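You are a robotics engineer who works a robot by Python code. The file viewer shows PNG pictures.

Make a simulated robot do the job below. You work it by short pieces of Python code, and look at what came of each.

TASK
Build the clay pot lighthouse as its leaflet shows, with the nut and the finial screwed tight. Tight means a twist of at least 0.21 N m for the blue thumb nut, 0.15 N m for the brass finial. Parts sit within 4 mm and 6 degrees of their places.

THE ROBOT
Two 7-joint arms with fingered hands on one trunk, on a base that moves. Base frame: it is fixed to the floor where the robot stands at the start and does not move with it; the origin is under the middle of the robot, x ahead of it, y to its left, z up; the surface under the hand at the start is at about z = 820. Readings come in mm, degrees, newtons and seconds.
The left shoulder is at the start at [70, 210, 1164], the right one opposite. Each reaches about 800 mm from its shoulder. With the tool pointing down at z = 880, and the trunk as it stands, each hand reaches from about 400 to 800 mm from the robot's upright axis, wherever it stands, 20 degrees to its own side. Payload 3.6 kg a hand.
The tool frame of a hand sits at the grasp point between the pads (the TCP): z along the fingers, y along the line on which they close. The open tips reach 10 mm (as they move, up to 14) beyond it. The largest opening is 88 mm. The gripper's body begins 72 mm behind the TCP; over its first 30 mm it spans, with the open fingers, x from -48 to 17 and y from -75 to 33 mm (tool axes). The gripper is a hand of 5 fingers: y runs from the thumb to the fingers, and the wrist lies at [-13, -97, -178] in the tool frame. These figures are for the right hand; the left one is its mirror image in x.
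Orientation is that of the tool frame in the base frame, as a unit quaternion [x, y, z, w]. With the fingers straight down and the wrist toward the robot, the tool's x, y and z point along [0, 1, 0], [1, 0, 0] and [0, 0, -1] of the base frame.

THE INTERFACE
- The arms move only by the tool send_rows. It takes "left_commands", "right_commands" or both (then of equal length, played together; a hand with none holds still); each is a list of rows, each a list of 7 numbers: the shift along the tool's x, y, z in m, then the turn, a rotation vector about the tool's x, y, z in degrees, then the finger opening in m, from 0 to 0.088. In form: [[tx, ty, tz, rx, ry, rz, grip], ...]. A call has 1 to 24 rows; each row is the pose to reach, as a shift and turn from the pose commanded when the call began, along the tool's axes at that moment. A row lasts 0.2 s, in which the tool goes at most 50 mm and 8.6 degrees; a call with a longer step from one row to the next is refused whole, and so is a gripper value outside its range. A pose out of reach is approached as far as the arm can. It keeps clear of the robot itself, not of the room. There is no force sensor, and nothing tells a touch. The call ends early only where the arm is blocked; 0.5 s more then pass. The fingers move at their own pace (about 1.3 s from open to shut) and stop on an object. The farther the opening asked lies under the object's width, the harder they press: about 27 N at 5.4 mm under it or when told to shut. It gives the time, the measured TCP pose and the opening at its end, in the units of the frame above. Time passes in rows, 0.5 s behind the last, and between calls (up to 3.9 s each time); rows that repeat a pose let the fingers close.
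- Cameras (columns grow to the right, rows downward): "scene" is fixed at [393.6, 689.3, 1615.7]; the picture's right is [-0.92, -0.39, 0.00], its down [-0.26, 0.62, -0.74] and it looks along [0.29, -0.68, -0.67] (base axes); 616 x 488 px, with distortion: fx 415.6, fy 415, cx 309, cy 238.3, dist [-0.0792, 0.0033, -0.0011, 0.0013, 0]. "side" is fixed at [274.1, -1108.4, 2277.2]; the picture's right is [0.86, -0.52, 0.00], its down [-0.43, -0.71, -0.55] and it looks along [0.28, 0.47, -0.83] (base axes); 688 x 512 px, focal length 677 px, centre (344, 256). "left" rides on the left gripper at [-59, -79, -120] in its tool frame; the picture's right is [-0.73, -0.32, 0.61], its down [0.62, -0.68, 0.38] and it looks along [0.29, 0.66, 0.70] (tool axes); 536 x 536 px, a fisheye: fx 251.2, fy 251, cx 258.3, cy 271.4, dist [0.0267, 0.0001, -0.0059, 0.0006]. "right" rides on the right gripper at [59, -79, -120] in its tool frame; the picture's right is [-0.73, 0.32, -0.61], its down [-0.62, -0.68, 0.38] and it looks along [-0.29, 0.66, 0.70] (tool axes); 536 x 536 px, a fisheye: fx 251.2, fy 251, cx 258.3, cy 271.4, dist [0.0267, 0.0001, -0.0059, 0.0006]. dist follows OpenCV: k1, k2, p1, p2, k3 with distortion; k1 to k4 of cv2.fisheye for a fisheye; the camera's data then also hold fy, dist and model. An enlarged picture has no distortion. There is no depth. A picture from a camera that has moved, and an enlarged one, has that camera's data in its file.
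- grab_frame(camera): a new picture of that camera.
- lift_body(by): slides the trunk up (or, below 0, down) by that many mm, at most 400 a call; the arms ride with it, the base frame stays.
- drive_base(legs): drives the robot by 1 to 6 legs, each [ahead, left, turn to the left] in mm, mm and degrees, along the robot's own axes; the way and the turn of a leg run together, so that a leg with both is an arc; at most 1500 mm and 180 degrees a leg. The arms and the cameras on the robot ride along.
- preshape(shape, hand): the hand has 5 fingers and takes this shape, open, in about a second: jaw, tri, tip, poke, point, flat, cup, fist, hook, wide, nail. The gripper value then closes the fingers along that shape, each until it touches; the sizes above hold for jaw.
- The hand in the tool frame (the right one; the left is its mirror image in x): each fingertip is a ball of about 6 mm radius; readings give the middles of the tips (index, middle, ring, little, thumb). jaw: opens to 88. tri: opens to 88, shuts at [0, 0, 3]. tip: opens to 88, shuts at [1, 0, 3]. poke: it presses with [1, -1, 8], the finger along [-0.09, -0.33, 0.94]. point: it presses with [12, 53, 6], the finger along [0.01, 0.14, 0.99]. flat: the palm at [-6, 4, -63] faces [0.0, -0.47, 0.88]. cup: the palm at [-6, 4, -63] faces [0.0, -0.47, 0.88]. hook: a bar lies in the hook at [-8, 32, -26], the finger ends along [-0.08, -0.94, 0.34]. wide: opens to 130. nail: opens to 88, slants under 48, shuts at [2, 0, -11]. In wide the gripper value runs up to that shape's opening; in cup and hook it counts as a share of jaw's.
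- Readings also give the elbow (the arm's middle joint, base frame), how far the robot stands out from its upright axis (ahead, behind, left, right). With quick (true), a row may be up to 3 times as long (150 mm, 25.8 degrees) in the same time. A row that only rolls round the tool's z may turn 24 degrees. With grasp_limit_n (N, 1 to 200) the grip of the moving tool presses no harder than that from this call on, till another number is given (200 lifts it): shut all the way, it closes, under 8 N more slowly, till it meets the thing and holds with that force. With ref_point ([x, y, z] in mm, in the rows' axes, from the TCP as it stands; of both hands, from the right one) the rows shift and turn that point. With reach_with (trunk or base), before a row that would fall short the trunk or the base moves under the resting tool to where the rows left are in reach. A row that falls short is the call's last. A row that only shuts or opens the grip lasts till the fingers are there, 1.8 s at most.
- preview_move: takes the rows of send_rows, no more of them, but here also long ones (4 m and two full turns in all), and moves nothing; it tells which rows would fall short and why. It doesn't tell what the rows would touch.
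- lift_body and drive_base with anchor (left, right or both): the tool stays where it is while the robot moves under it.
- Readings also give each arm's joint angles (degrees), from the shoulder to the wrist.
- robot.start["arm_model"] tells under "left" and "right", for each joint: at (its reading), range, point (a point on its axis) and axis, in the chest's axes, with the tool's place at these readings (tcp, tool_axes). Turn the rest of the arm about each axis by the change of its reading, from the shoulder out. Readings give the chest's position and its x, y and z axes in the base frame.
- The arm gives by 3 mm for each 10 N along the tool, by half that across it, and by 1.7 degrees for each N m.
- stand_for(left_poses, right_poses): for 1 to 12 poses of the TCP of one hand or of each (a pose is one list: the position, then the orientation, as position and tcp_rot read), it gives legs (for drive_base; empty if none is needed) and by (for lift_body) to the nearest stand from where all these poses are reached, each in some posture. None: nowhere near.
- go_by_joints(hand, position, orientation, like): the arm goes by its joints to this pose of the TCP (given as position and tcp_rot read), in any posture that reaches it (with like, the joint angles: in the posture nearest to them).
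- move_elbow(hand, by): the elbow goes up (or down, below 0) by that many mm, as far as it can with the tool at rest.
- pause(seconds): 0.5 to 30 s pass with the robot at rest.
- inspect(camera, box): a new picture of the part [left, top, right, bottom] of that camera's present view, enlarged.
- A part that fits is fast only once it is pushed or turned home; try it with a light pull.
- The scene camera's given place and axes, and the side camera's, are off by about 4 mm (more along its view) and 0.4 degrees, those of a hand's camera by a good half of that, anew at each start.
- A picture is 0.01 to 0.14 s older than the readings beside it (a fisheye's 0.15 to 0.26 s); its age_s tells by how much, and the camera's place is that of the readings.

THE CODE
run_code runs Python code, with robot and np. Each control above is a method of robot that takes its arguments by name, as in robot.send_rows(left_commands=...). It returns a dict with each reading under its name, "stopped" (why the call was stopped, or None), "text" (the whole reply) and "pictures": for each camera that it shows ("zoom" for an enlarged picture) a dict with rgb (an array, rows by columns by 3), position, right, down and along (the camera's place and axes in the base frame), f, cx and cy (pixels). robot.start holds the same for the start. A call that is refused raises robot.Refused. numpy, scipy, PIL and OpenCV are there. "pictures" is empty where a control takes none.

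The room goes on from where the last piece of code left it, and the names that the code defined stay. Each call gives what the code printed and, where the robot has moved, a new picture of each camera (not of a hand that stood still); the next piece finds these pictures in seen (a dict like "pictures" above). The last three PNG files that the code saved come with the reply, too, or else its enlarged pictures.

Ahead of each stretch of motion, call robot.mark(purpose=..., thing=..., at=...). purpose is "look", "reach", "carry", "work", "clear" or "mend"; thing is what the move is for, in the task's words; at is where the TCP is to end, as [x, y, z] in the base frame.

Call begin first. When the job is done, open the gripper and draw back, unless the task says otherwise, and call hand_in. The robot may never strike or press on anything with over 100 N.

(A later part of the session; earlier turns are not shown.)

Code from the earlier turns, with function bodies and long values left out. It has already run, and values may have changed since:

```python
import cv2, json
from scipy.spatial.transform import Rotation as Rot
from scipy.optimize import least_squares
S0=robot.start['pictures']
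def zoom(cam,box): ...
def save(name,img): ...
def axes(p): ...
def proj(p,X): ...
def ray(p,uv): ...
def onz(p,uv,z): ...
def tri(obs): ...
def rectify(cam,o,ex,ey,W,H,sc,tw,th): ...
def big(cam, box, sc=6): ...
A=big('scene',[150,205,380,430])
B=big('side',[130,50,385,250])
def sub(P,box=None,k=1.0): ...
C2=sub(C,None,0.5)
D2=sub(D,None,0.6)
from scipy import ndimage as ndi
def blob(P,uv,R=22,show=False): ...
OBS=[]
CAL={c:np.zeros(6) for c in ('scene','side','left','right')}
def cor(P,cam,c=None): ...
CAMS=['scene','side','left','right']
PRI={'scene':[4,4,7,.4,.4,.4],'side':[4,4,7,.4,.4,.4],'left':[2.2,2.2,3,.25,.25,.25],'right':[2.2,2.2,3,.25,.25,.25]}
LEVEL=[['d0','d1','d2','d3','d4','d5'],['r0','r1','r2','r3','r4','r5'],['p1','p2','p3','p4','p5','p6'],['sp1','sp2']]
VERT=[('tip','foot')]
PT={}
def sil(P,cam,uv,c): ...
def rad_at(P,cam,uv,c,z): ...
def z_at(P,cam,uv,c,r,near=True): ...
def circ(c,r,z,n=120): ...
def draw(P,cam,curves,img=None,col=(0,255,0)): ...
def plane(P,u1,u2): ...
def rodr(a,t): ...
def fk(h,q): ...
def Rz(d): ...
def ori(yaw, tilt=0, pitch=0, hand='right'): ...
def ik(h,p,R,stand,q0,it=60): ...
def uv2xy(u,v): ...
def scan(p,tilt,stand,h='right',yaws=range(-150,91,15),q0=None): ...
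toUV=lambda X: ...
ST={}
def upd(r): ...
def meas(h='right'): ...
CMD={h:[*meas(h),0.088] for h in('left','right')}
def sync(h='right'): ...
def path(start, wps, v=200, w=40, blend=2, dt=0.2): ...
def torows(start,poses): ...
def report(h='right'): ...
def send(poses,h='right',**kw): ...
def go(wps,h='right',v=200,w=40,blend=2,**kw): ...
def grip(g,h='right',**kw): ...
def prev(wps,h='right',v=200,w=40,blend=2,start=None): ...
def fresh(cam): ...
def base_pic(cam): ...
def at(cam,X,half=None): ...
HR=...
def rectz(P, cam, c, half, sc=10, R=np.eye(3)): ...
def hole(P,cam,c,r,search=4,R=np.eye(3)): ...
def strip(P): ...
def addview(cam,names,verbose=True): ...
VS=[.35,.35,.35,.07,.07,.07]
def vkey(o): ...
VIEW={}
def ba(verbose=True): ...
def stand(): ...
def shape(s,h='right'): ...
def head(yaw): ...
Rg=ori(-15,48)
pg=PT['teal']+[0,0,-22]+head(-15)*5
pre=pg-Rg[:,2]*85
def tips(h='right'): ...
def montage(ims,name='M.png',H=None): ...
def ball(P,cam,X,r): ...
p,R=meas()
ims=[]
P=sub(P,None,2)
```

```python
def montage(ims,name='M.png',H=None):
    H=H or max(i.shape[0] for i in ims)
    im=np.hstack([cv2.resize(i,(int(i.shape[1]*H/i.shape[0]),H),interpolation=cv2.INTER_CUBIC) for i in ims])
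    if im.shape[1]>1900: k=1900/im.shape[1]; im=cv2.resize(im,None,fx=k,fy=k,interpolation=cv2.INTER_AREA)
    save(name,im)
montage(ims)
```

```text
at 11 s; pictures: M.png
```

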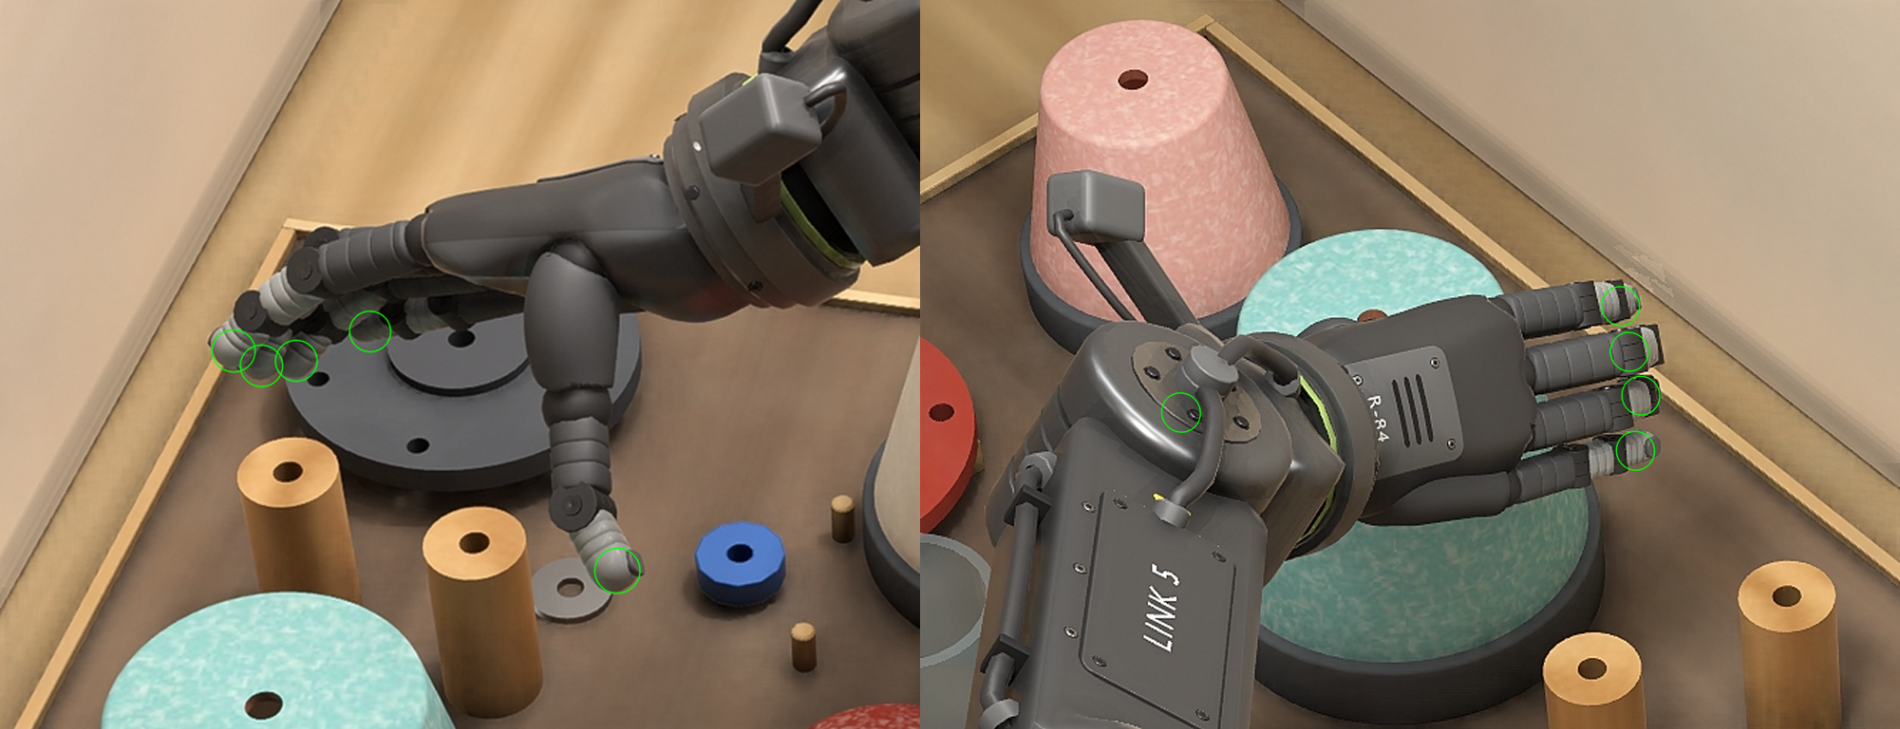

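```python
def toolview(P,p,R,x=0,half=90,sc=5,cz=-35):
    Rv=np.stack([R[:,1],R[:,2],R[:,0]],1); c=p+R[:,2]*cz+R[:,0]*x
    im=np.ascontiguousarray(rectz(P,P.get('cam','right'),c,half,sc,Rv)); im=np.clip(255*(im/255.)**0.6,0,255).astype(np.uint8)
    for k in range(-80,81,20):
        u=int((k+half)*sc); cv2.line(im,(u,0),(u,im.shape[0]),(0,200,0),1); cv2.putText(im,str(k),(u+2,12),0,.45,(0,0,255))
    for k in range(-120,41,20):
        v=int((k-cz+half)*sc); cv2.line(im,(0,v),(im.shape[1],v),(0,200,0),1); cv2.putText(im,str(k),(2,v-2),0,.45,(0,0,255))
    return im
p,R=meas(); a=toolview(at('scene',p-R[:,2]*40,100),p,R,2)
b=toolview(S0['right'],np.array(robot.start['right_position']),Rot.from_quat(robot.start['right_tcp_rot']).as_matrix(),2)
montage([a,b])
```

```text
at 11 s; pictures: M.png
```

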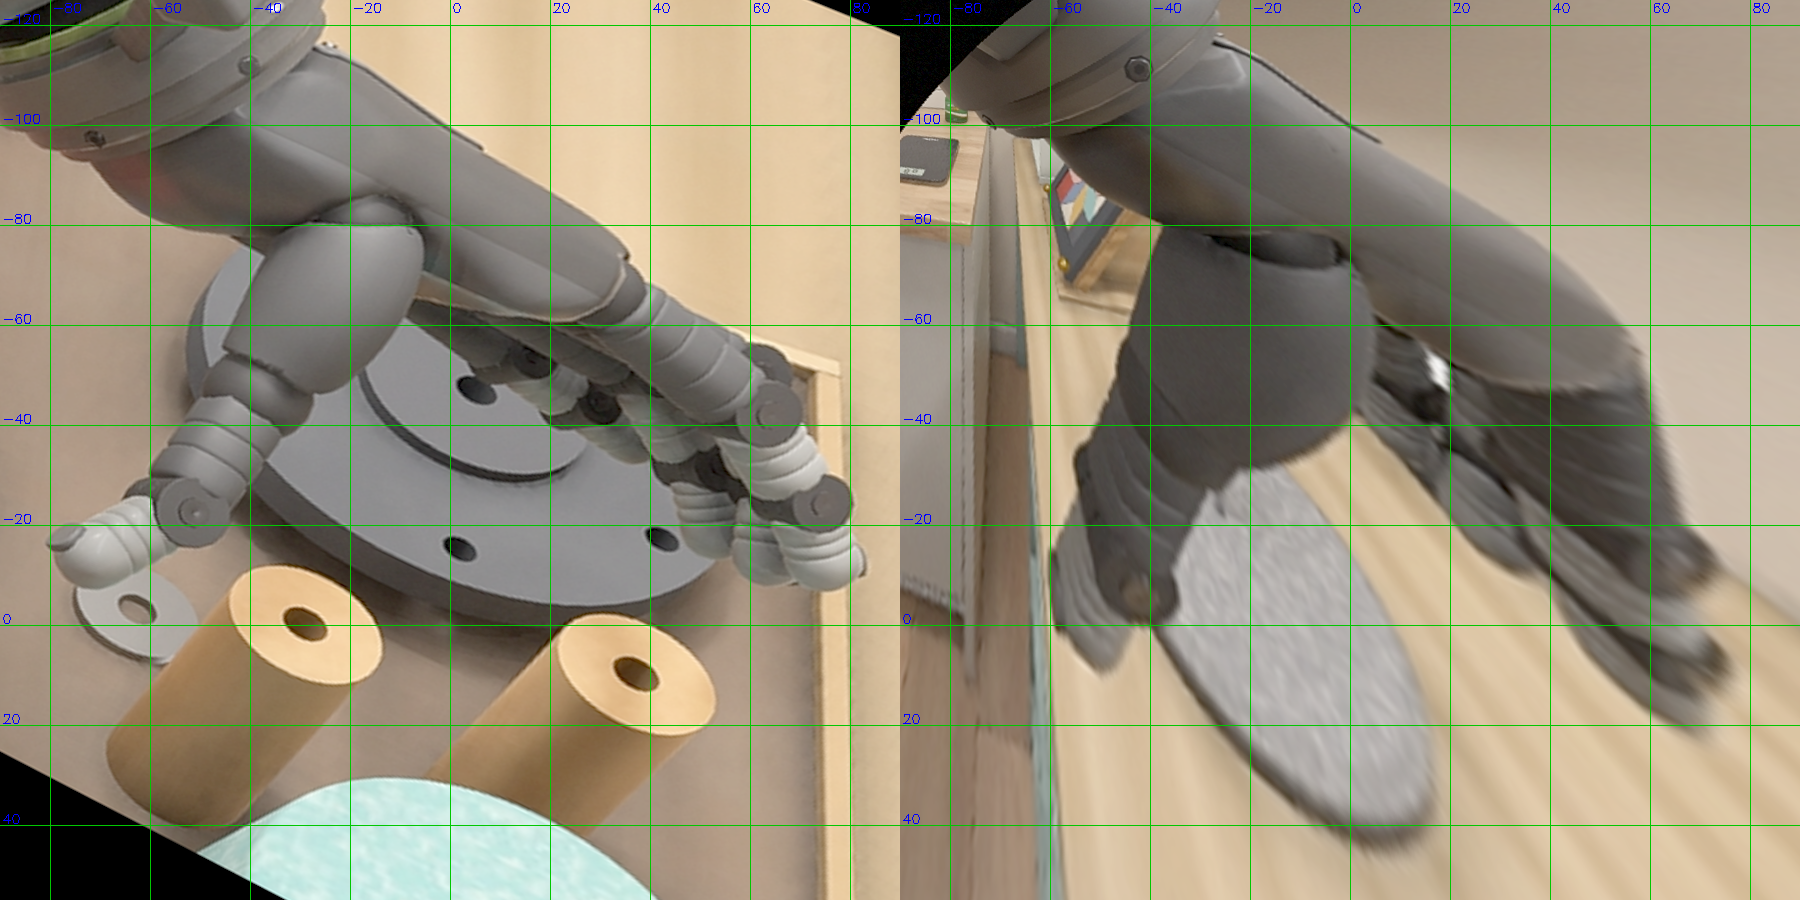

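```python
def caps(chain,n=8):
    c=np.array(chain,float); return np.vstack([np.linspace(c[i],c[i+1],n) for i in range(len(c)-1)])
HW={'thenar':caps([(0,-15,-76,10),(0,-23,-60,16),(0,-38,-43,9)]),'th_prox':caps([(0,-38,-43,9),(0,-51,-20,7.5)]),'th_dist':caps([(0,-51,-20,7),(0,-70.7,-11.5,6.5)]),
'index':caps([(7,33,-66,8),(6,62,-39,7.5),(5,73,-21,7),(5,71,-12,6)]),'middle':caps([(-8,35,-66,8),(-9,64,-39,7.5),(-9,74,-19,7),(-9,70,-10,6)]),
'ring':caps([(-22,32,-67,8),(-23,60,-40,7.5),(-23,70,-20,7),(-23,68,-11,6)]),'little':caps([(-36,26,-70,8),(-37,48,-50,7),(-38,60,-38,6.5),(-38,63,-29,6)]),
'palm':np.array([(x,4+.88*s_+.47*8,-63+.47*s_-.88*8,8) for x in np.linspace(-40,9,6) for s_ in np.linspace(-60,25,10)])}
def sdf_rev(X,c,prof):
    r=np.linalg.norm(X[:,:2]-c[:2],axis=1); poly=np.array(prof,np.float32)
    return np.array([-cv2.pointPolygonTest(poly,(float(a),float(b)),True) for a,b in zip(r,X[:,2]-c[2])])
PROF={'teal':[(-1,0),(44.5,0),(64,-101),(68,-101),(68,-118),(-1,-118)],'white':[(-1,0),(37.5,0),(54.5,-77),(58,-77),(58,-93),(-1,-93)],'pink':[(-1,0),(32,0),(46,-74),(49.6,-74),(49.6,-90),(-1,-90)]}
def clear(p,R,c,prof,H=HW):
    o={}
    for k,v in H.items():
        X=p+v[:,:3]@R.T; d=sdf_rev(X,c,prof)-v[:,3]; i=d.argmin(); o[k]=(round(float(d[i]),1),(Rz(-YAW).T.T@(X[i]-c)).round(0).tolist())
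    return o
def ori2(yaw,tilt,roll=0): return Rz(yaw)@Rot.from_euler('y',-roll,degrees=True).as_matrix()@ori(0,tilt)
YAW=-15
for tilt,roll,u,hh,yy in [(48,0,22,5,0),(55,6,18,8,10),(50,10,15,5,10),(50,10,15,10,12)]:
    R=ori2(YAW,tilt,roll); p=PT['teal']+[0,0,-u]+Rz(YAW)@[-yy,hh,0]
    print(tilt,roll,u,hh,yy,R[:,1].round(2)); 
    for k,v in clear(p,R,PT['teal'],PROF['teal']).items(): print('    ',k,v)
```

```text
48 0 22 5 0 [ 0.97 -0.26  0.  ]
     thenar (-1.9, [-38.0, -27.0, 7.0])
     th_prox (-5.1, [-44.0, -20.0, 0.0])
     th_dist (-1.3, [-51.0, -10.0, -9.0])
     index (12.8, [54.0, -26.0, 14.0])
     middle (12.2, [47.0, -41.0, 8.0])
     ring (13.5, [68.0, -19.0, -32.0])
     little (18.8, [63.0, -42.0, -31.0])
     palm (5.4, [30.0, -45.0, 9.0])
55 6 18 8 10 [ 0.96 -0.26  0.1 ]
     thenar (0.9, [-40.0, -37.0, 11.0])
     th_prox (4.0, [-50.0, -27.0, 3.0])
     th_dist (8.4, [-62.0, -8.0, -12.0])
     index (8.8, [59.0, 1.0, 0.0])
     middle (5.9, [43.0, -35.0, 7.0])
     ring (5.4, [59.0, -14.0, -23.0])
     little (10.1, [54.0, -38.0, -26.0])
     palm (2.1, [18.0, -51.0, 2.0])
50 10 15 5 10 [ 0.95 -0.25  0.17]
     thenar (5.2, [-47.0, -34.0, 11.0])
     th_prox (6.5, [-54.0, -25.0, 3.0])
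     th_dist (9.3, [-62.0, -10.0, -11.0])
     index (10.0, [58.0, -1.0, 9.0])
     middle (8.2, [59.0, -8.0, -3.0])
     ring (8.2, [59.0, -18.0, -14.0])
     little (14.4, [54.0, -42.0, -14.0])
     palm (7.7, [16.0, -53.0, 12.0])
50 10 15 10 12 [ 0.95 -0.25  0.17]
     thenar (4.5, [-47.0, -30.0, 13.0])
     th_prox (6.4, [-56.0, -20.0, 3.0])
     th_dist (10.7, [-64.0, -5.0, -11.0])
     index (8.5, [56.0, 4.0, 9.0])
     middle (5.8, [57.0, -3.0, -3.0])
     ring (5.0, [57.0, -13.0, -14.0])
     little (9.9, [52.0, -37.0, -14.0])
     palm (4.3, [15.0, -54.0, 4.0])
at 11 s; pictures: none, as the robot has not moved
```

```python
R=ori2(YAW,50,4); pg=PT['teal']+[0,0,-18]+Rz(YAW)@[-11,7,0]
print({k:v[0] for k,v in clear(pg,R,PT['teal'],PROF['teal']).items()})
sync()
robot.mark(purpose='reach',thing='the teal clay pot',at=pg.tolist())
go([(pg-R[:,2]*40,R,130,120),(pg,R,130,70)])
grip(60)
print(ST['right_fingertips'])
def look3(X,half=60,hh=None,curves=None,name='M.png',cams=('scene','side','right')):
    ims=[]; Ps={}
    for cam in cams:
        P=at(cam,X,half if cam!='right' or hh is None else hh); Ps[cam]=P
        if P is not None: ims.append(P['rgb'] if curves is None else draw(P,cam,curves))
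    montage(ims,name); return Ps
Ps=look3(PT['teal']+[0,0,-20],90)
for cam in ('scene','right'):
    P=at(cam,PT['teal']); print(cam,hole(P,cam,PT['teal'],5.1,8)[1:],PT['teal'])
```

```text
{'thenar': 3.8, 'th_prox': 5.1, 'th_dist': 9.8, 'index': 8.0, 'middle': 5.9, 'ring': 4.5, 'little': 10.4, 'palm': 2.8}
right t 13.0 pos [793.8 218.6 932.4] err [0.1 0.7 0.4] rot err [-0.13 -0.09  0.08] open 129.2 q [60.7, 33.4, -87.2, 81.7, 3.0, -34.1, 137.6] chest z 1254.8 stopped None
right t 14.8 pos [794.1 217.5 935.6] err [ 0.4 -0.4  3.6] rot err [ 0.08 -0.52 -0.  ] open 95.1 q [60.7, 33.4, -87.0, 81.9, 2.6, -34.4, 137.7] chest z 1255.7 stopped None
[[7.3, 54.3, -0.3], [-9.0, 57.3, -1.0], [-22.6, 54.1, -0.9], [-36.1, 46.8, -16.2], [-0.3, -50.7, 1.5]]
scene (array([795.91296494, 212.45963701, 950.00745061]), np.float64(5.131969361224068), np.float64(0.01826502204104443)) [802.52628904 208.25997028 950.00745061]
right (array([794.45020179, 211.98345001, 950.00745061]), np.float64(5.187760086341667), np.float64(0.02557675341647645)) [802.52628904 208.25997028 950.00745061]
at 15 s; pictures: scene, right, side, M.png
```

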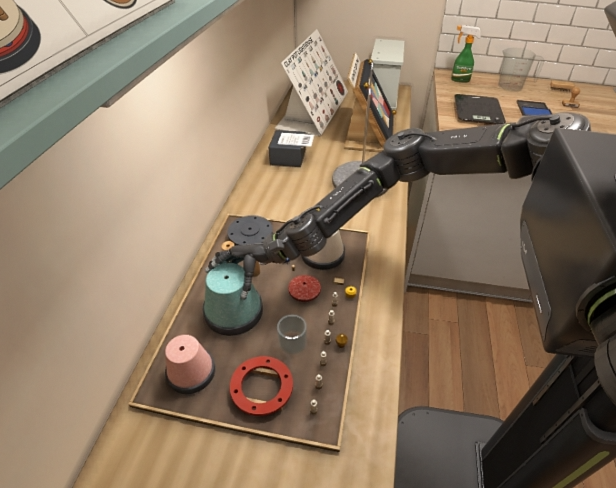

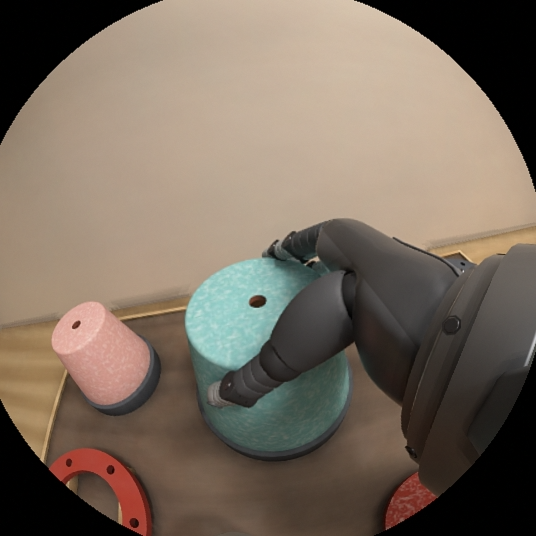

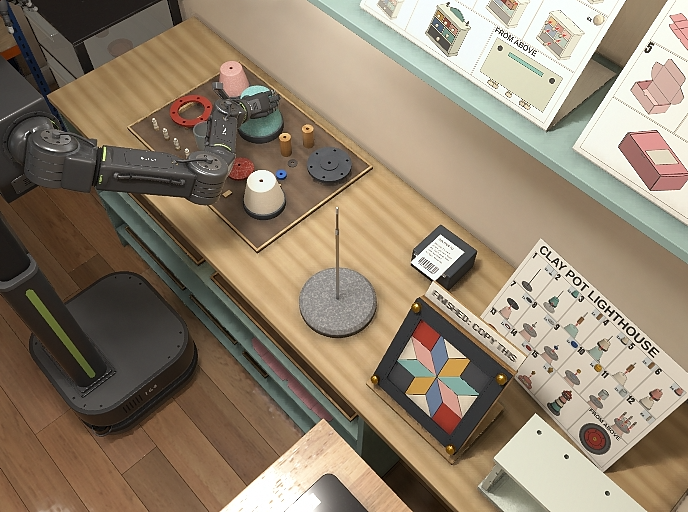

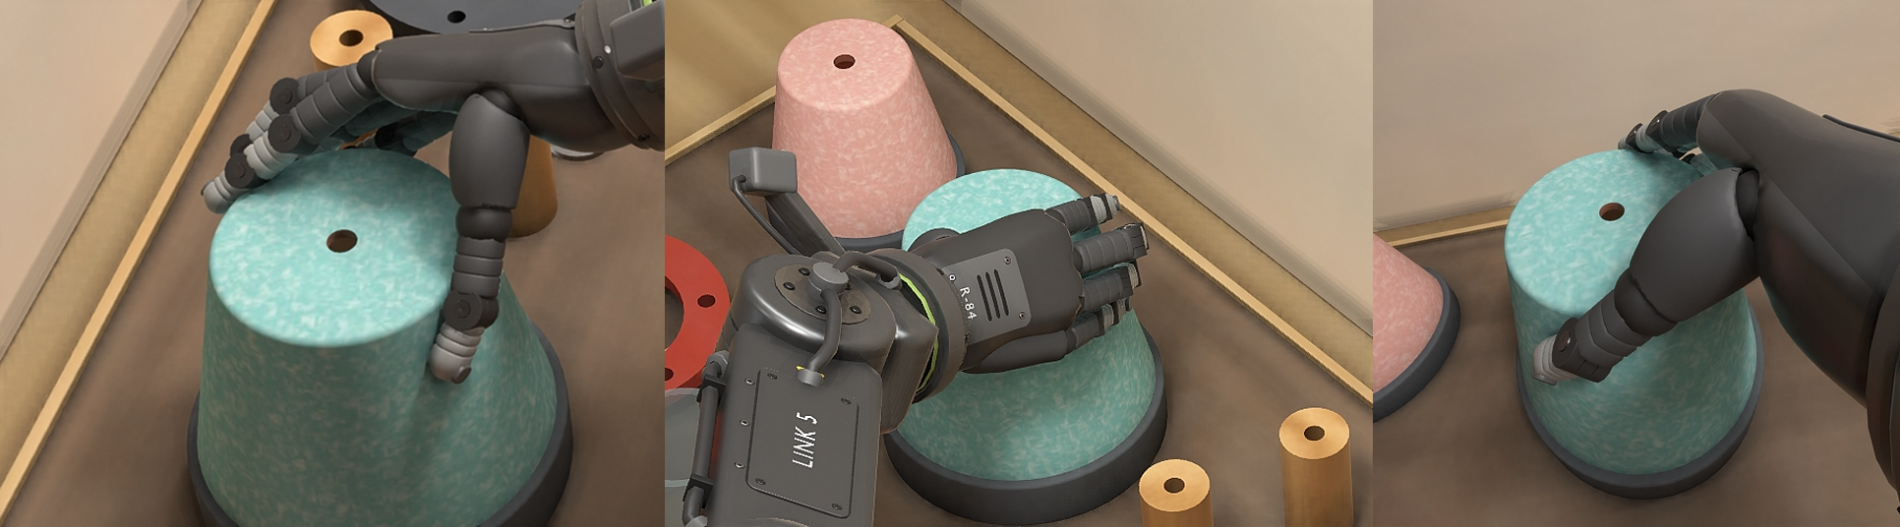

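```python
robot.mark(purpose='carry',thing='the teal clay pot',at=[686,-412,955])
go([(CMD['right'][0]+[0,0,25],None,None,50)])
print(ST['right_fingertips'])
# profile: polyline (r,z) from the top's inside outward and down; edges: indices of the sharp circles; sides: indices of segments whose outline counts
def feats(M,c,Rm,o,n=72):
    prof=np.array(M['prof'],float); ol=Rm.T@(o-c); pts=[]; tan=[]; tag=[]
    d=np.diff(prof,axis=0); N=np.stack([-d[:,1],d[:,0]],1); N/=np.linalg.norm(N,axis=1)[:,None]
    for i in M['edges']:
        r,z=prof[i]; m=int(np.clip(r*5,28,n)); a=np.linspace(0,2*np.pi,m,endpoint=False); er=np.stack([np.cos(a),np.sin(a),0*a],1)
        X=er*r+[0,0,z]; vis=np.zeros(m,bool)
        for j in (i-1,i):
            if 0<=j<len(N): vis|=((er*N[j,0]+[0,0,N[j,1]])*(ol-X)).sum(1)>0
        pts+=list(X[vis]); tan+=list(np.stack([-np.sin(a),np.cos(a),0*a],1)[vis]); tag+=[(i,i,0.)]*int(vis.sum())
    ro=np.hypot(ol[0],ol[1]); ao=np.arctan2(ol[1],ol[0])
    for j in M.get('sides',[]):
        cs=(N[j,0]*prof[j,0]-N[j,1]*(ol[2]-prof[j,1]))/(N[j,0]*ro)
        if abs(cs)>=1: continue
        for sg in (-1,1):
            a=ao+sg*np.arccos(cs); er=np.array([np.cos(a),np.sin(a),0]); L=np.linalg.norm(d[j])
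            for t in np.linspace(.12,.88,int(np.clip(L/1.5,4,20))):
                r,z=prof[j]+t*d[j]; pts.append(er*r+[0,0,z]); tan.append((er*d[j,0]+[0,0,d[j,1]])/L); tag.append((j,j+1,t))
    pts=np.array(pts); tan=np.array(tan); tag=np.array(tag)
    # drop what the body itself hides
    poly=np.vstack([prof,prof[:1]]).astype(np.float32); keep=np.ones(len(pts),bool)
    if not M.get('clear'):
        for k,X in enumerate(pts):
            v=ol-X; v/=np.linalg.norm(v)
            for s_ in (1.5,3,6,10,16,25,40,60):
                Y=X+v*s_
                if cv2.pointPolygonTest(poly,(float(np.hypot(Y[0],Y[1])),float(Y[2])),True)>0.35: keep[k]=False; break
    return pts[keep],tan[keep],tag[keep]
def match(P,cam,X,T,w):
    Q=cor(P,cam); q=proj(Q,X); t=proj(Q,X+T*.5)-q; t/=np.linalg.norm(t,axis=1)[:,None]; nn=np.stack([-t[:,1],t[:,0]],1)
    v=X-Q['position']; dist=np.linalg.norm(v,axis=1); n3=np.cross(v,T); n3/=np.linalg.norm(n3,axis=1)[:,None]
    ppm=np.abs(((proj(Q,X+n3*.5)-q)*nn).sum(1))*2
    if 'g' not in P: P['g']=cv2.GaussianBlur(np.sqrt(P['rgb'].astype(np.float32)+4),(0,0),0.8)
    im=P['g']; ss=np.linspace(-1,1,61)[None,:]*np.maximum(w*ppm,2.5)[:,None]; pr=0
    for o_ in (-3,-1.5,0,1.5,3):
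        xx=q[:,:1]+nn[:,:1]*ss+t[:,:1]*o_; yy=q[:,1:]+nn[:,1:]*ss+t[:,1:]*o_
        pr=pr+cv2.remap(im,xx.astype(np.float32),yy.astype(np.float32),cv2.INTER_CUBIC)/5
    st_=(ss[:,1]-ss[:,0])[:,None]; gd=np.linalg.norm(np.gradient(ndi.gaussian_filter1d(pr,1.5,axis=1),axis=1),axis=-1)/st_
    sc_=gd*(1-.4*np.linspace(-1,1,61)**2); k=sc_.argmax(1); ar=np.arange(len(k)); h_,w_=im.shape[:2]
    ok=(k>1)&(k<59)&(gd[ar,k]>0.1)&(q[:,0]>6)&(q[:,0]<w_-6)&(q[:,1]>6)&(q[:,1]<h_-6)
    return q+nn*ss[ar,k][:,None],nn,ppm,ok
def fit(M,Ps,c,ax=(0,0,1),ws=(4,3,2,1.2,.8,.6),free=(),tiltsd=5,possd=(5,5,5),show=True,name='M.png',quiet=False):
    c0=np.array(c,float); ax=np.array(ax,float); ax/=np.linalg.norm(ax); x=np.zeros(5+len(free)); x[3:5]=np.degrees([-ax[1],ax[0]]); x00=x.copy(); prof0=np.array(M['prof'],float)
    def unpack(x):
        pr=prof0.copy()
        for k,(ii,j) in enumerate(free):
            for i in np.atleast_1d(ii): pr[i,j]+=x[5+k]
        return c0+x[:3],Rot.from_rotvec([x[3],x[4],0],degrees=True).as_matrix(),pr
    for w in ws:
        c_,Rm,pr=unpack(x); data=[]
        for P in Ps:
            cam=P['cam']; Q=cor(P,cam); L,T,tag=feats(dict(M,prof=pr),c_,Rm,Q['position']); m,nn,ppm,ok=match(P,cam,c_+L@Rm.T,T@Rm.T,w)
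            er=L.copy(); er[:,2]=0; er/=np.linalg.norm(er,axis=1)[:,None]
            data.append((Q,er[ok],tag[ok],m[ok],nn[ok],ppm[ok],0.6 if cam=='right' else 1.0))
        def res(x,split=False):
            c_,Rm,pr=unpack(x); r=[]
            for Q,er,tag,m,nn,ppm,s_ in data:
                if len(m)==0: r.append(np.zeros(0)); continue
                rz=pr[tag[:,0].astype(int)]*(1-tag[:,2:])+pr[tag[:,1].astype(int)]*tag[:,2:]; L=er*rz[:,:1]; L[:,2]=rz[:,1]
                r.append(((proj(Q,c_+L@Rm.T)-m)*nn).sum(1)/ppm/(1 if split else s_))
            if split: return r
            return np.concatenate(r+[x[:3]/np.array(possd)*.4,(x-x00)[3:5]/tiltsd*.4,x[5:]/3*.4])
        x=least_squares(res,x,loss='cauchy',f_scale=max(w/6,.15)).x
    c_,Rm,pr=unpack(x); rr=res(x,True)
    if not quiet:
        print('fit',c_.round(2),'axis tilt',np.degrees(Rm[:2,2]).round(2),'inl',[(P['cam'],int((np.abs(r)<.3).sum()),len(r)) for P,r in zip(Ps,rr)])
        if free: print(pr.round(2).tolist())
    if show:
        ims=[]
        for P,dd,r in zip(Ps,data,rr):
            Q=dd[0]; L,T,tag=feats(dict(M,prof=pr),c_,Rm,Q['position']); q=proj(Q,c_+L@Rm.T); lo=q.min(0); hi=q.max(0); mg=(hi-lo).max()*.2+10
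            S=sub(P,[lo[0]-mg,lo[1]-mg,hi[0]+mg,hi[1]+mg]); k=620/S['rgb'].shape[0]; S=sub(S,None,k); im=np.ascontiguousarray(S['rgb'])
            for u in proj(cor(S,P['cam']),c_+L@Rm.T): cv2.circle(im,(int(u[0]*8),int(u[1]*8)),10,(0,255,0),-1,cv2.LINE_AA,3)
            ims.append(im)
        montage(ims,name)
    return c_,Rm[:,2],pr
def strip(P): return {a:P[a] for a in P if a not in('rgb','g')}
def sub(P,box=None,k=1.0):
    h,w=P['rgb'].shape[:2]
    if box is None: box=[0,0,w,h]
    x0,y0,x1,y1=[int(b) for b in box]; x0=max(x0,0); y0=max(y0,0); x1=min(x1,w); y1=min(y1,h)
    Q=strip(P); im=P['rgb'][y0:y1,x0:x1]
    Q['rgb']=cv2.resize(im,None,fx=k,fy=k,interpolation=cv2.INTER_AREA if k<1 else cv2.INTER_CUBIC)
    Q['f']=P['f']*k; Q['cx']=(P['cx']-x0+.5)*k-.5; Q['cy']=(P['cy']-y0+.5)*k-.5
    if 'fy' in P: Q['fy']=P['fy']*k
    return Q
for P,c_ in ((A,'scene'),(B,'side'),(C2,'right'),(D2,'left')): P['cam']=c_
def pot(rt,rb,rr,zb,H): return dict(prof=[(5.1,-4),(5.1,0),(rt-1.2,0),(rt,-1.5),(rb,-zb),(rr-1,-zb),(rr,-zb-1),(rr,-H+.5),(rr-5,-H)],edges=[1,4,7],sides=[3,6])
MOD={'teal':pot(44.5,63,68,99,118),'white':pot(37.5,53.5,58,76,93),'pink':pot(32,45.5,49.6,74,90)}
for n in('teal','white','pink'):
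    c_,a_,pr=fit(MOD[n],[A,B,D2] if n!='pink' else [A,B,C2],PT[n],ws=(2.5,2,1.5,1,.6),free=[((2,3),0),(4,0),((4,5,6),1),((5,6,7),0),((7,8),1)],tiltsd=.01,possd=(.1,.1,.02),name=n+'.png'); MOD[n]['prof']=pr
```

```text
right t 16.4 pos [793.6 217.7 958. ] err [-0.1 -0.2  1. ] rot err [-0.13 -0.09  0.08] open 77.1 q [64.0, 34.8, -88.5, 85.0, 6.8, -36.1, 136.3] chest z 1258.2 stopped None
[[2.7, 30.5, 5.0], [-8.8, 49.1, 3.5], [-24.0, 52.1, -0.5], [-36.2, 47.8, -15.5], [1.5, -33.0, 5.8]]
fit [802.51 208.22 950.01] axis tilt [-0. -0.] inl [('scene', 139, 167), ('side', 131, 170), ('left', 98, 166)]
[[5.1, -4.0], [5.1, 0.0], [43.17, 0.0], [44.37, -1.5], [65.28, -98.3], [67.04, -98.3], [68.04, -99.3], [68.04, -118.94], [63.0, -119.44]]
fit [674.75 -45.55 924.87] axis tilt [0. 0.] inl [('scene', 123, 157), ('side', 157, 173), ('left', 135, 168)]
[[5.1, -4.0], [5.1, 0.0], [36.38, 0.0], [37.58, -1.5], [54.11, -73.06], [56.42, -73.06], [57.42, -74.06], [57.42, -94.65], [53.0, -95.15]]
fit [797.4  384.76 920.9 ] axis tilt [ 0. -0.] inl [('scene', 149, 172), ('side', 136, 171), ('right', 50, 163)]
[[5.1, -4.0], [5.1, 0.0], [31.25, 0.0], [32.45, -1.5], [46.08, -69.99], [48.71, -69.99], [49.71, -70.99], [49.71, -90.48], [44.6, -90.98]]
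at 16 s; pictures: scene, right, side, teal.png, white.png, pink.png
```

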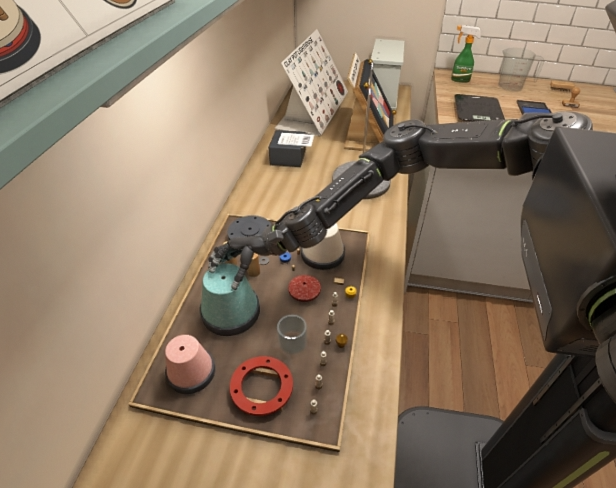

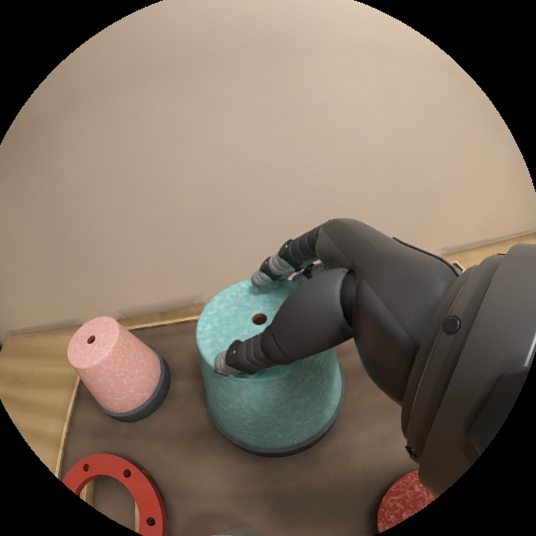

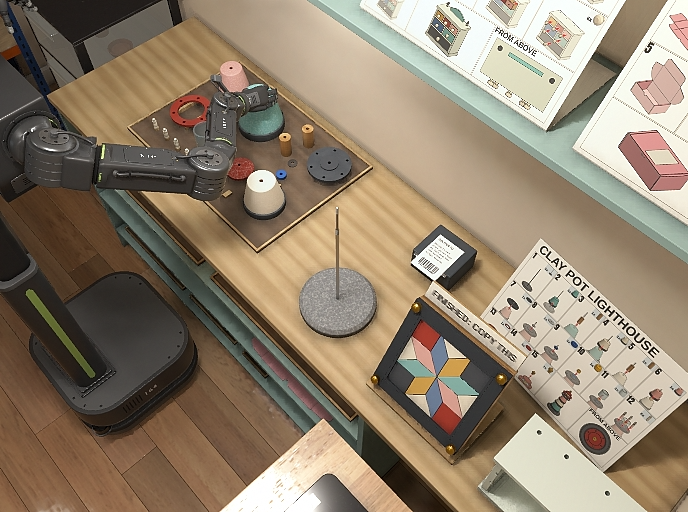

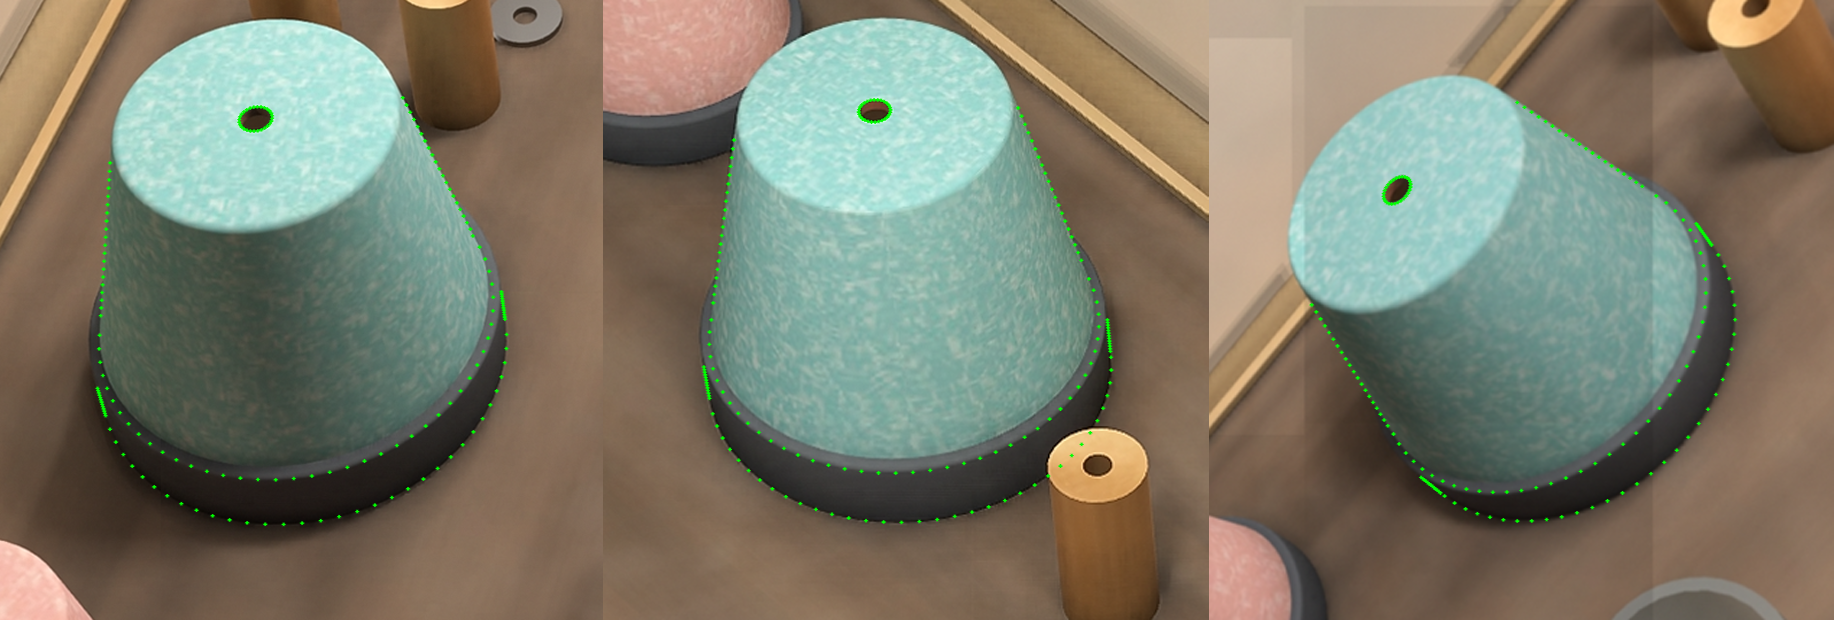

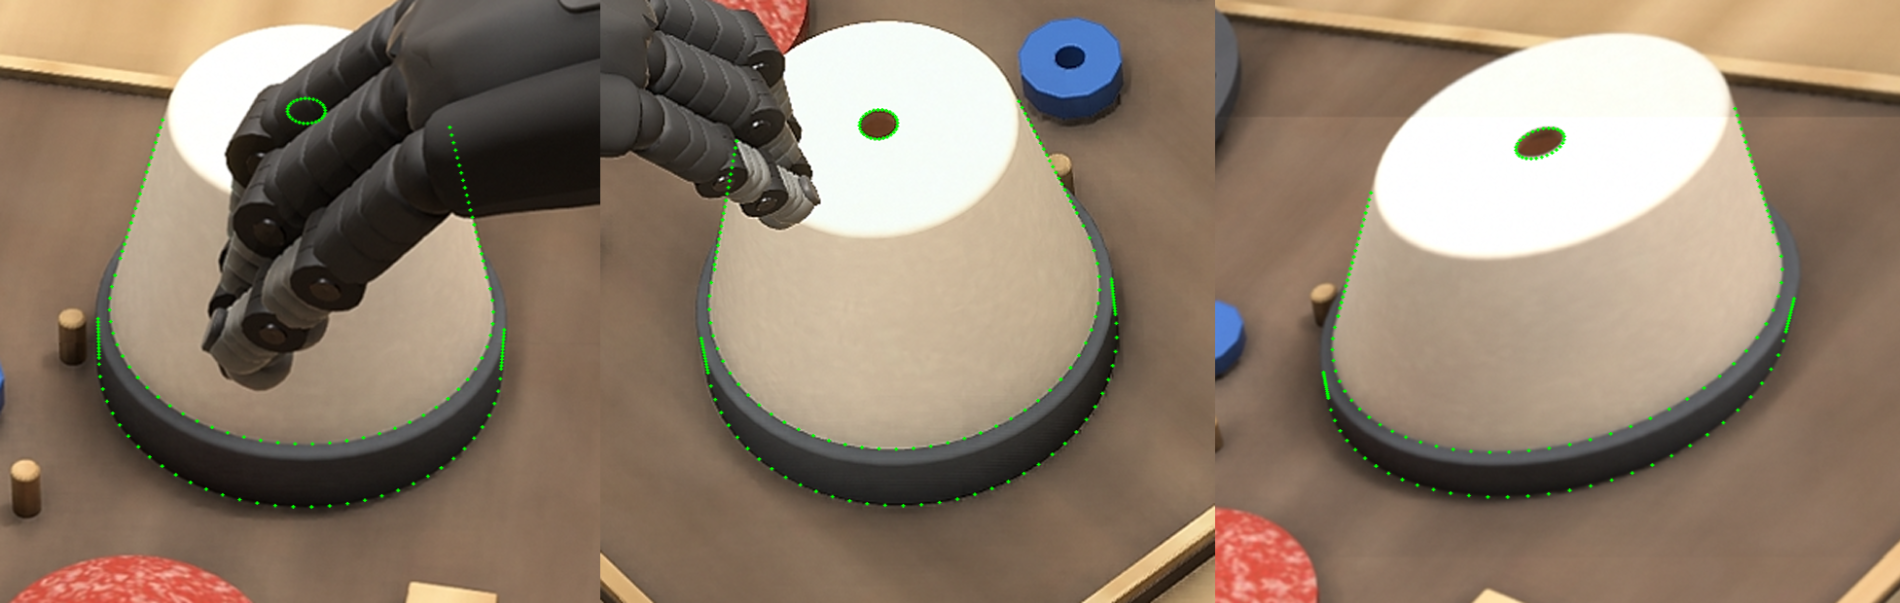

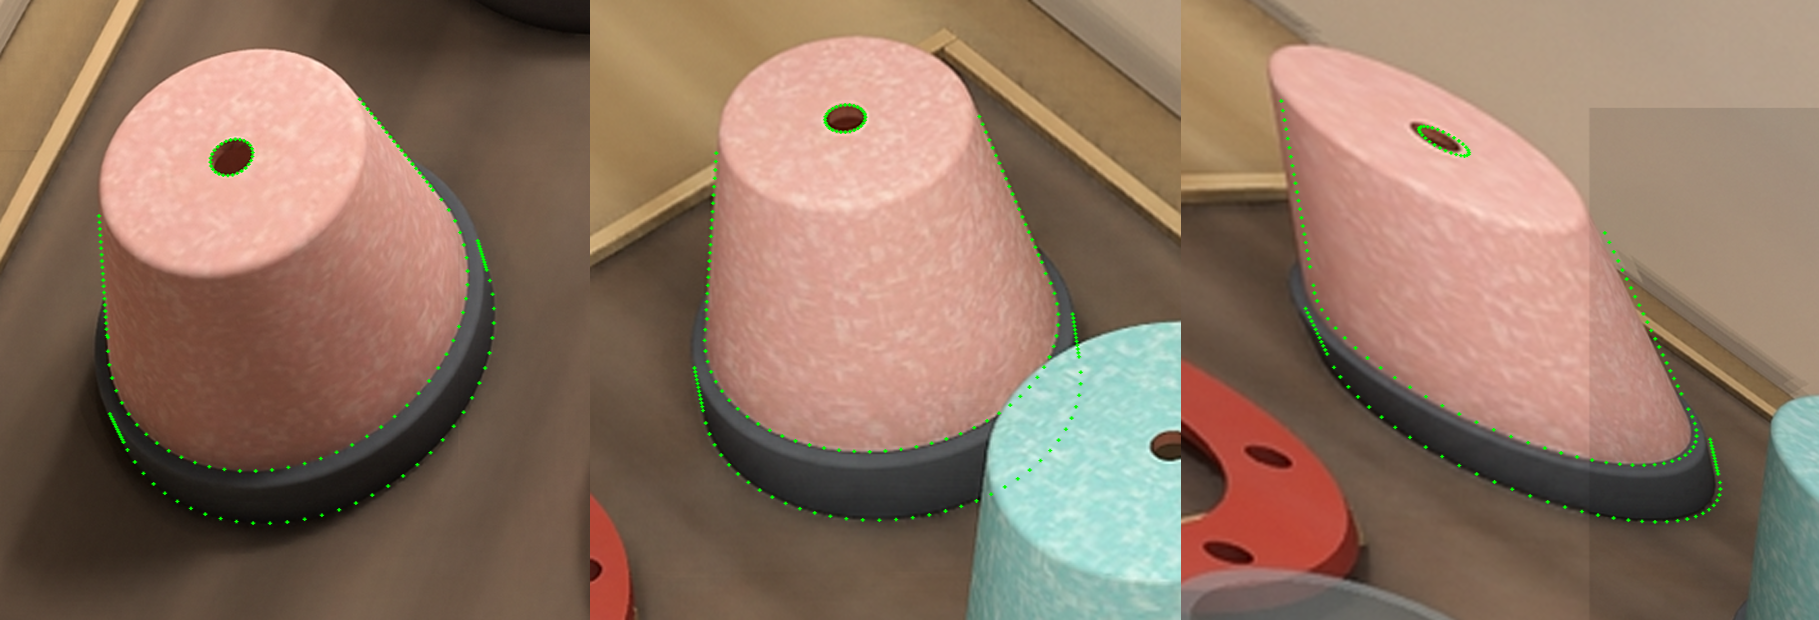

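```python
MOD['teal']['prof'][4]=[63.8,-94]; MOD['teal']['prof'][5:7,1]=[-94,-95]
c_,a_,pr=fit(MOD['teal'],[A,B],PT['teal'],ws=(1.5,1.5,1,.6),free=[((2,3),0),(4,0),((4,5,6),1),((5,6,7),0),((7,8),1)],tiltsd=.01,possd=(.1,.1,.02),show=False); MOD['teal']['prof']=pr
old=list(Ps.values())
c1,a1,_=fit(MOD['teal'],old,[795,212,950],ws=(3,2,1.2,.8,.6),name='A.png')
Ps=look3(PT['teal']+[0,0,-50],95,name='N.png')
c2,a2,_=fit(MOD['teal'],list(Ps.values()),[800,214,950],ws=(5,4,3,2,1.2,.8,.6),name='B.png')
```

```text
fit [802.5  208.29 950.01] axis tilt [-0. -0.] inl [('scene', 165, 175), ('side', 158, 176)]
[[5.1, -4.0], [5.1, 0.0], [43.21, 0.0], [44.41, -1.5], [64.03, -92.77], [67.04, -92.77], [68.04, -93.77], [68.04, -118.94], [63.0, -119.44]]
fit [795.77 212.44 950.05] axis tilt [-0.02 -0.08] inl [('scene', 128, 133), ('side', 89, 138), ('right', 29, 149)]
fit [801.35 216.39 950.43] axis tilt [-0.07  0.02] inl [('scene', 155, 159), ('side', 79, 158), ('right', 119, 148)]
at 16 s; pictures: A.png, N.png, B.png
```

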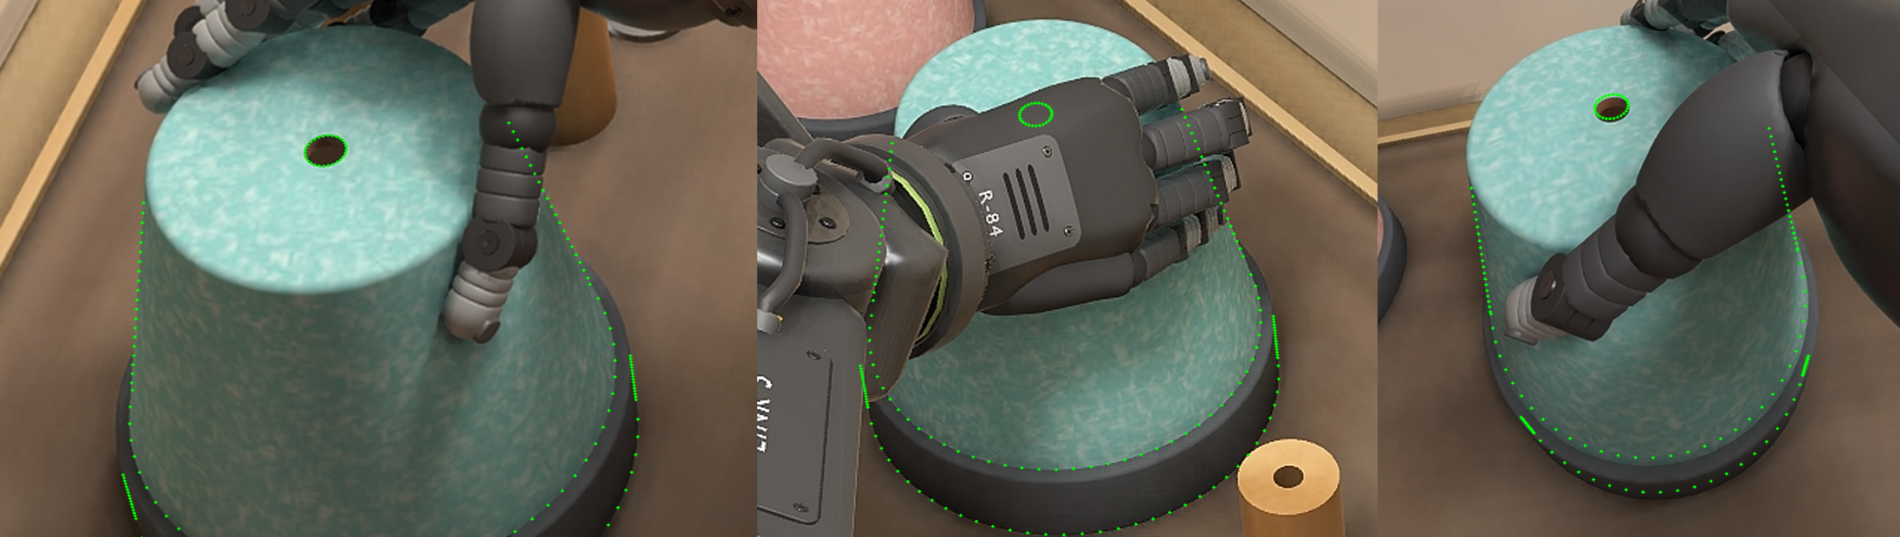

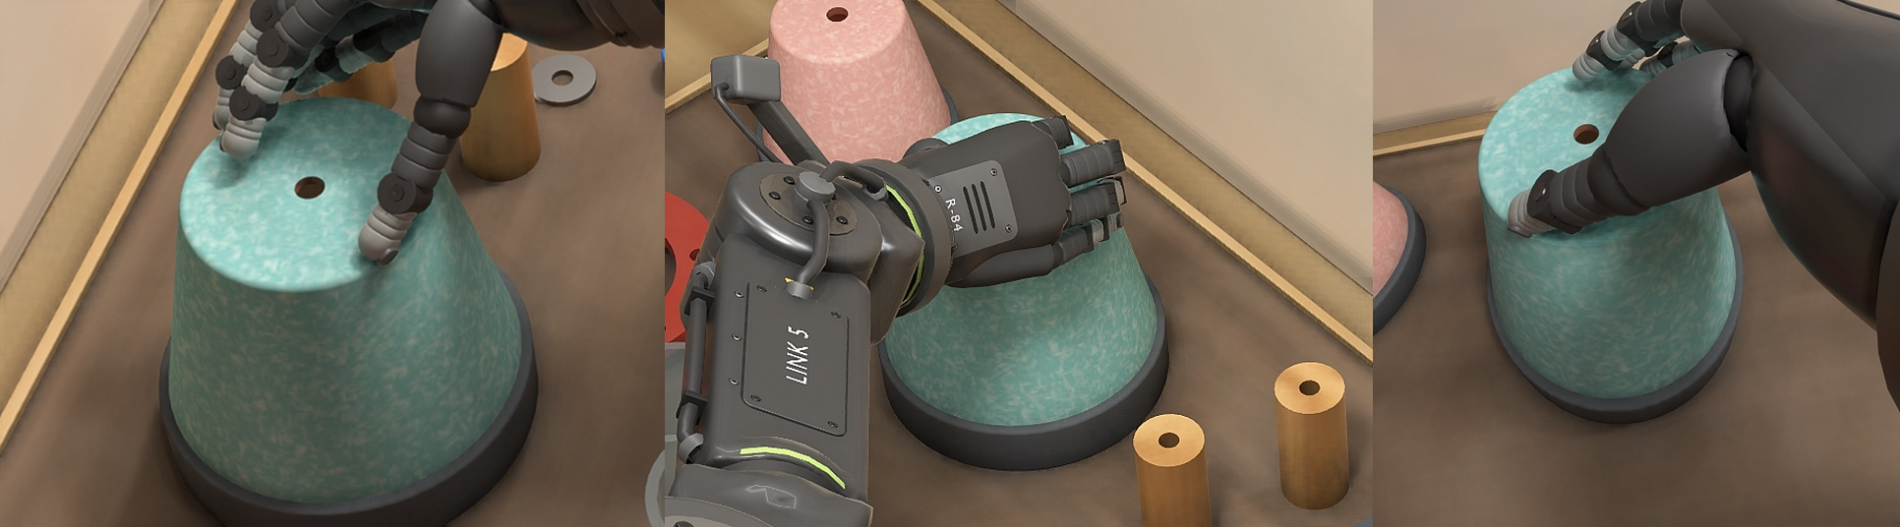

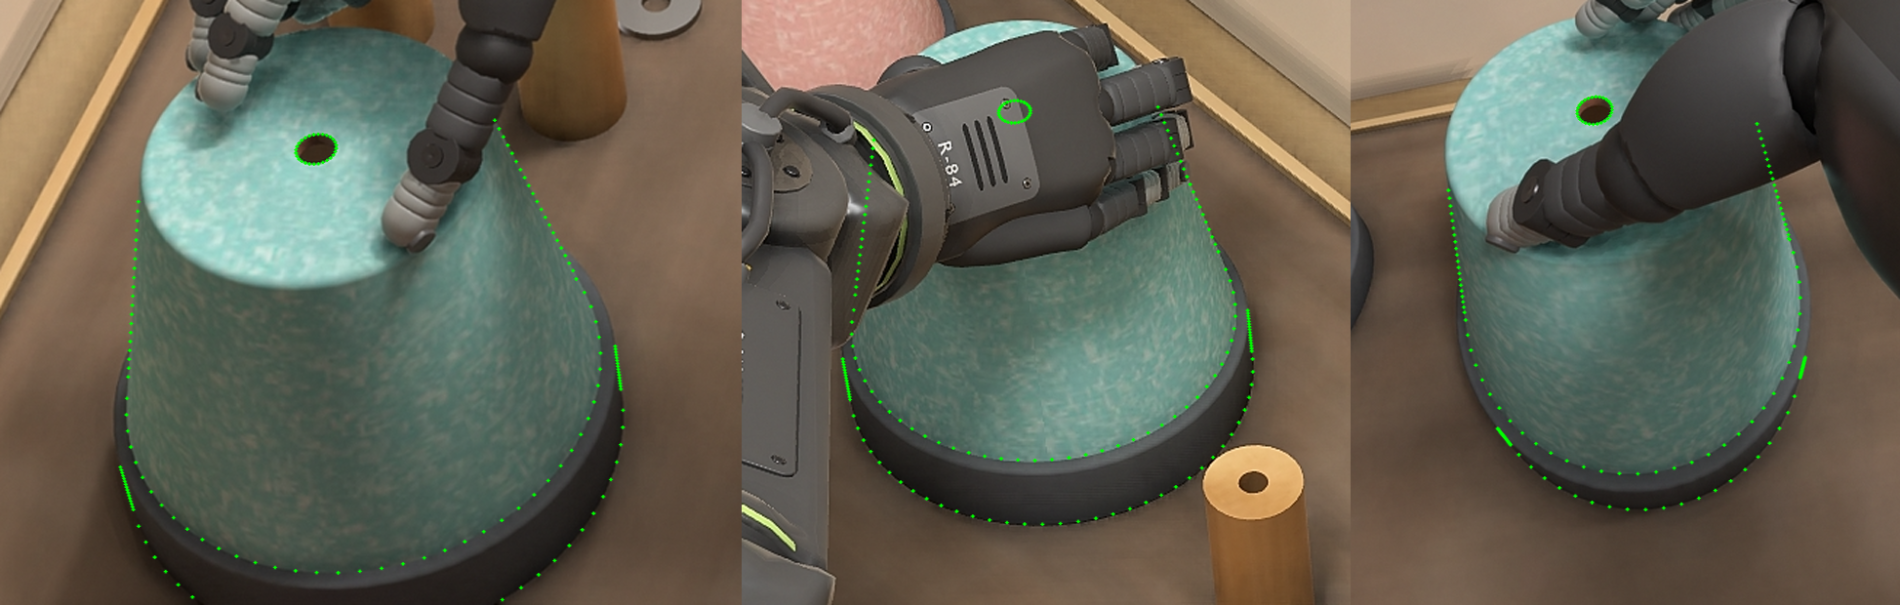

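```python
PT['teal_now']=c2.copy()
Rg1=Rot.from_rotvec([0.08,-0.52,0],degrees=True).as_matrix()@ori2(-15,50,4); p1=np.array([794.1,217.5,935.6])
a=toolview(old[0],p1,Rg1,0,half=75,sc=6); p,R=meas(); b=toolview(at('scene',p-R[:,2]*30,70),p,R,0,half=75,sc=6)
montage([a,b])
t1=p1+np.array([[7.3,54.3,-0.3],[-9.0,57.3,-1.0],[-22.6,54.1,-0.9],[-36.1,46.8,-16.2],[-0.3,-50.7,1.5]])@Rg1.T
PROF={n:[(-1,0)]+[tuple(x) for x in MOD[n]['prof'][2:8]]+[(-1,MOD[n]['prof'][7][1])] for n in('teal','white','pink')}
print(sdf_rev(t1,c1,PROF['teal']).round(1),((t1-c1)@Rz(-15)).round(1))
t2=tips(); print(sdf_rev(t2,c2,PROF['teal']).round(1),((t2-c2)@Rz(-15)).round(1))
save('N.png',np.clip(255*(sub(old[2],None,2)['rgb']/255.)**.6,0,255).astype(np.uint8))
```

```text
[6.4 7.  3.4 4.5 5.2] [[ 50.8   8.9  -4.4]
 [ 54.7  -2.1 -16.2]
 [ 52.3 -10.7 -27. ]
 [ 45.1 -31.1 -28.1]
 [-53.4   5.4 -19.6]]
[8.6 2.1 2.8 8.9 2.6] [[ 22.7   4.9   8.6]
 [ 41.8  -3.7   2.1]
 [ 45.5 -16.5  -6.7]
 [ 41.2 -35.8  -6.7]
 [-40.6   4.6   2.6]]
at 16 s; pictures: M.png, N.png
```

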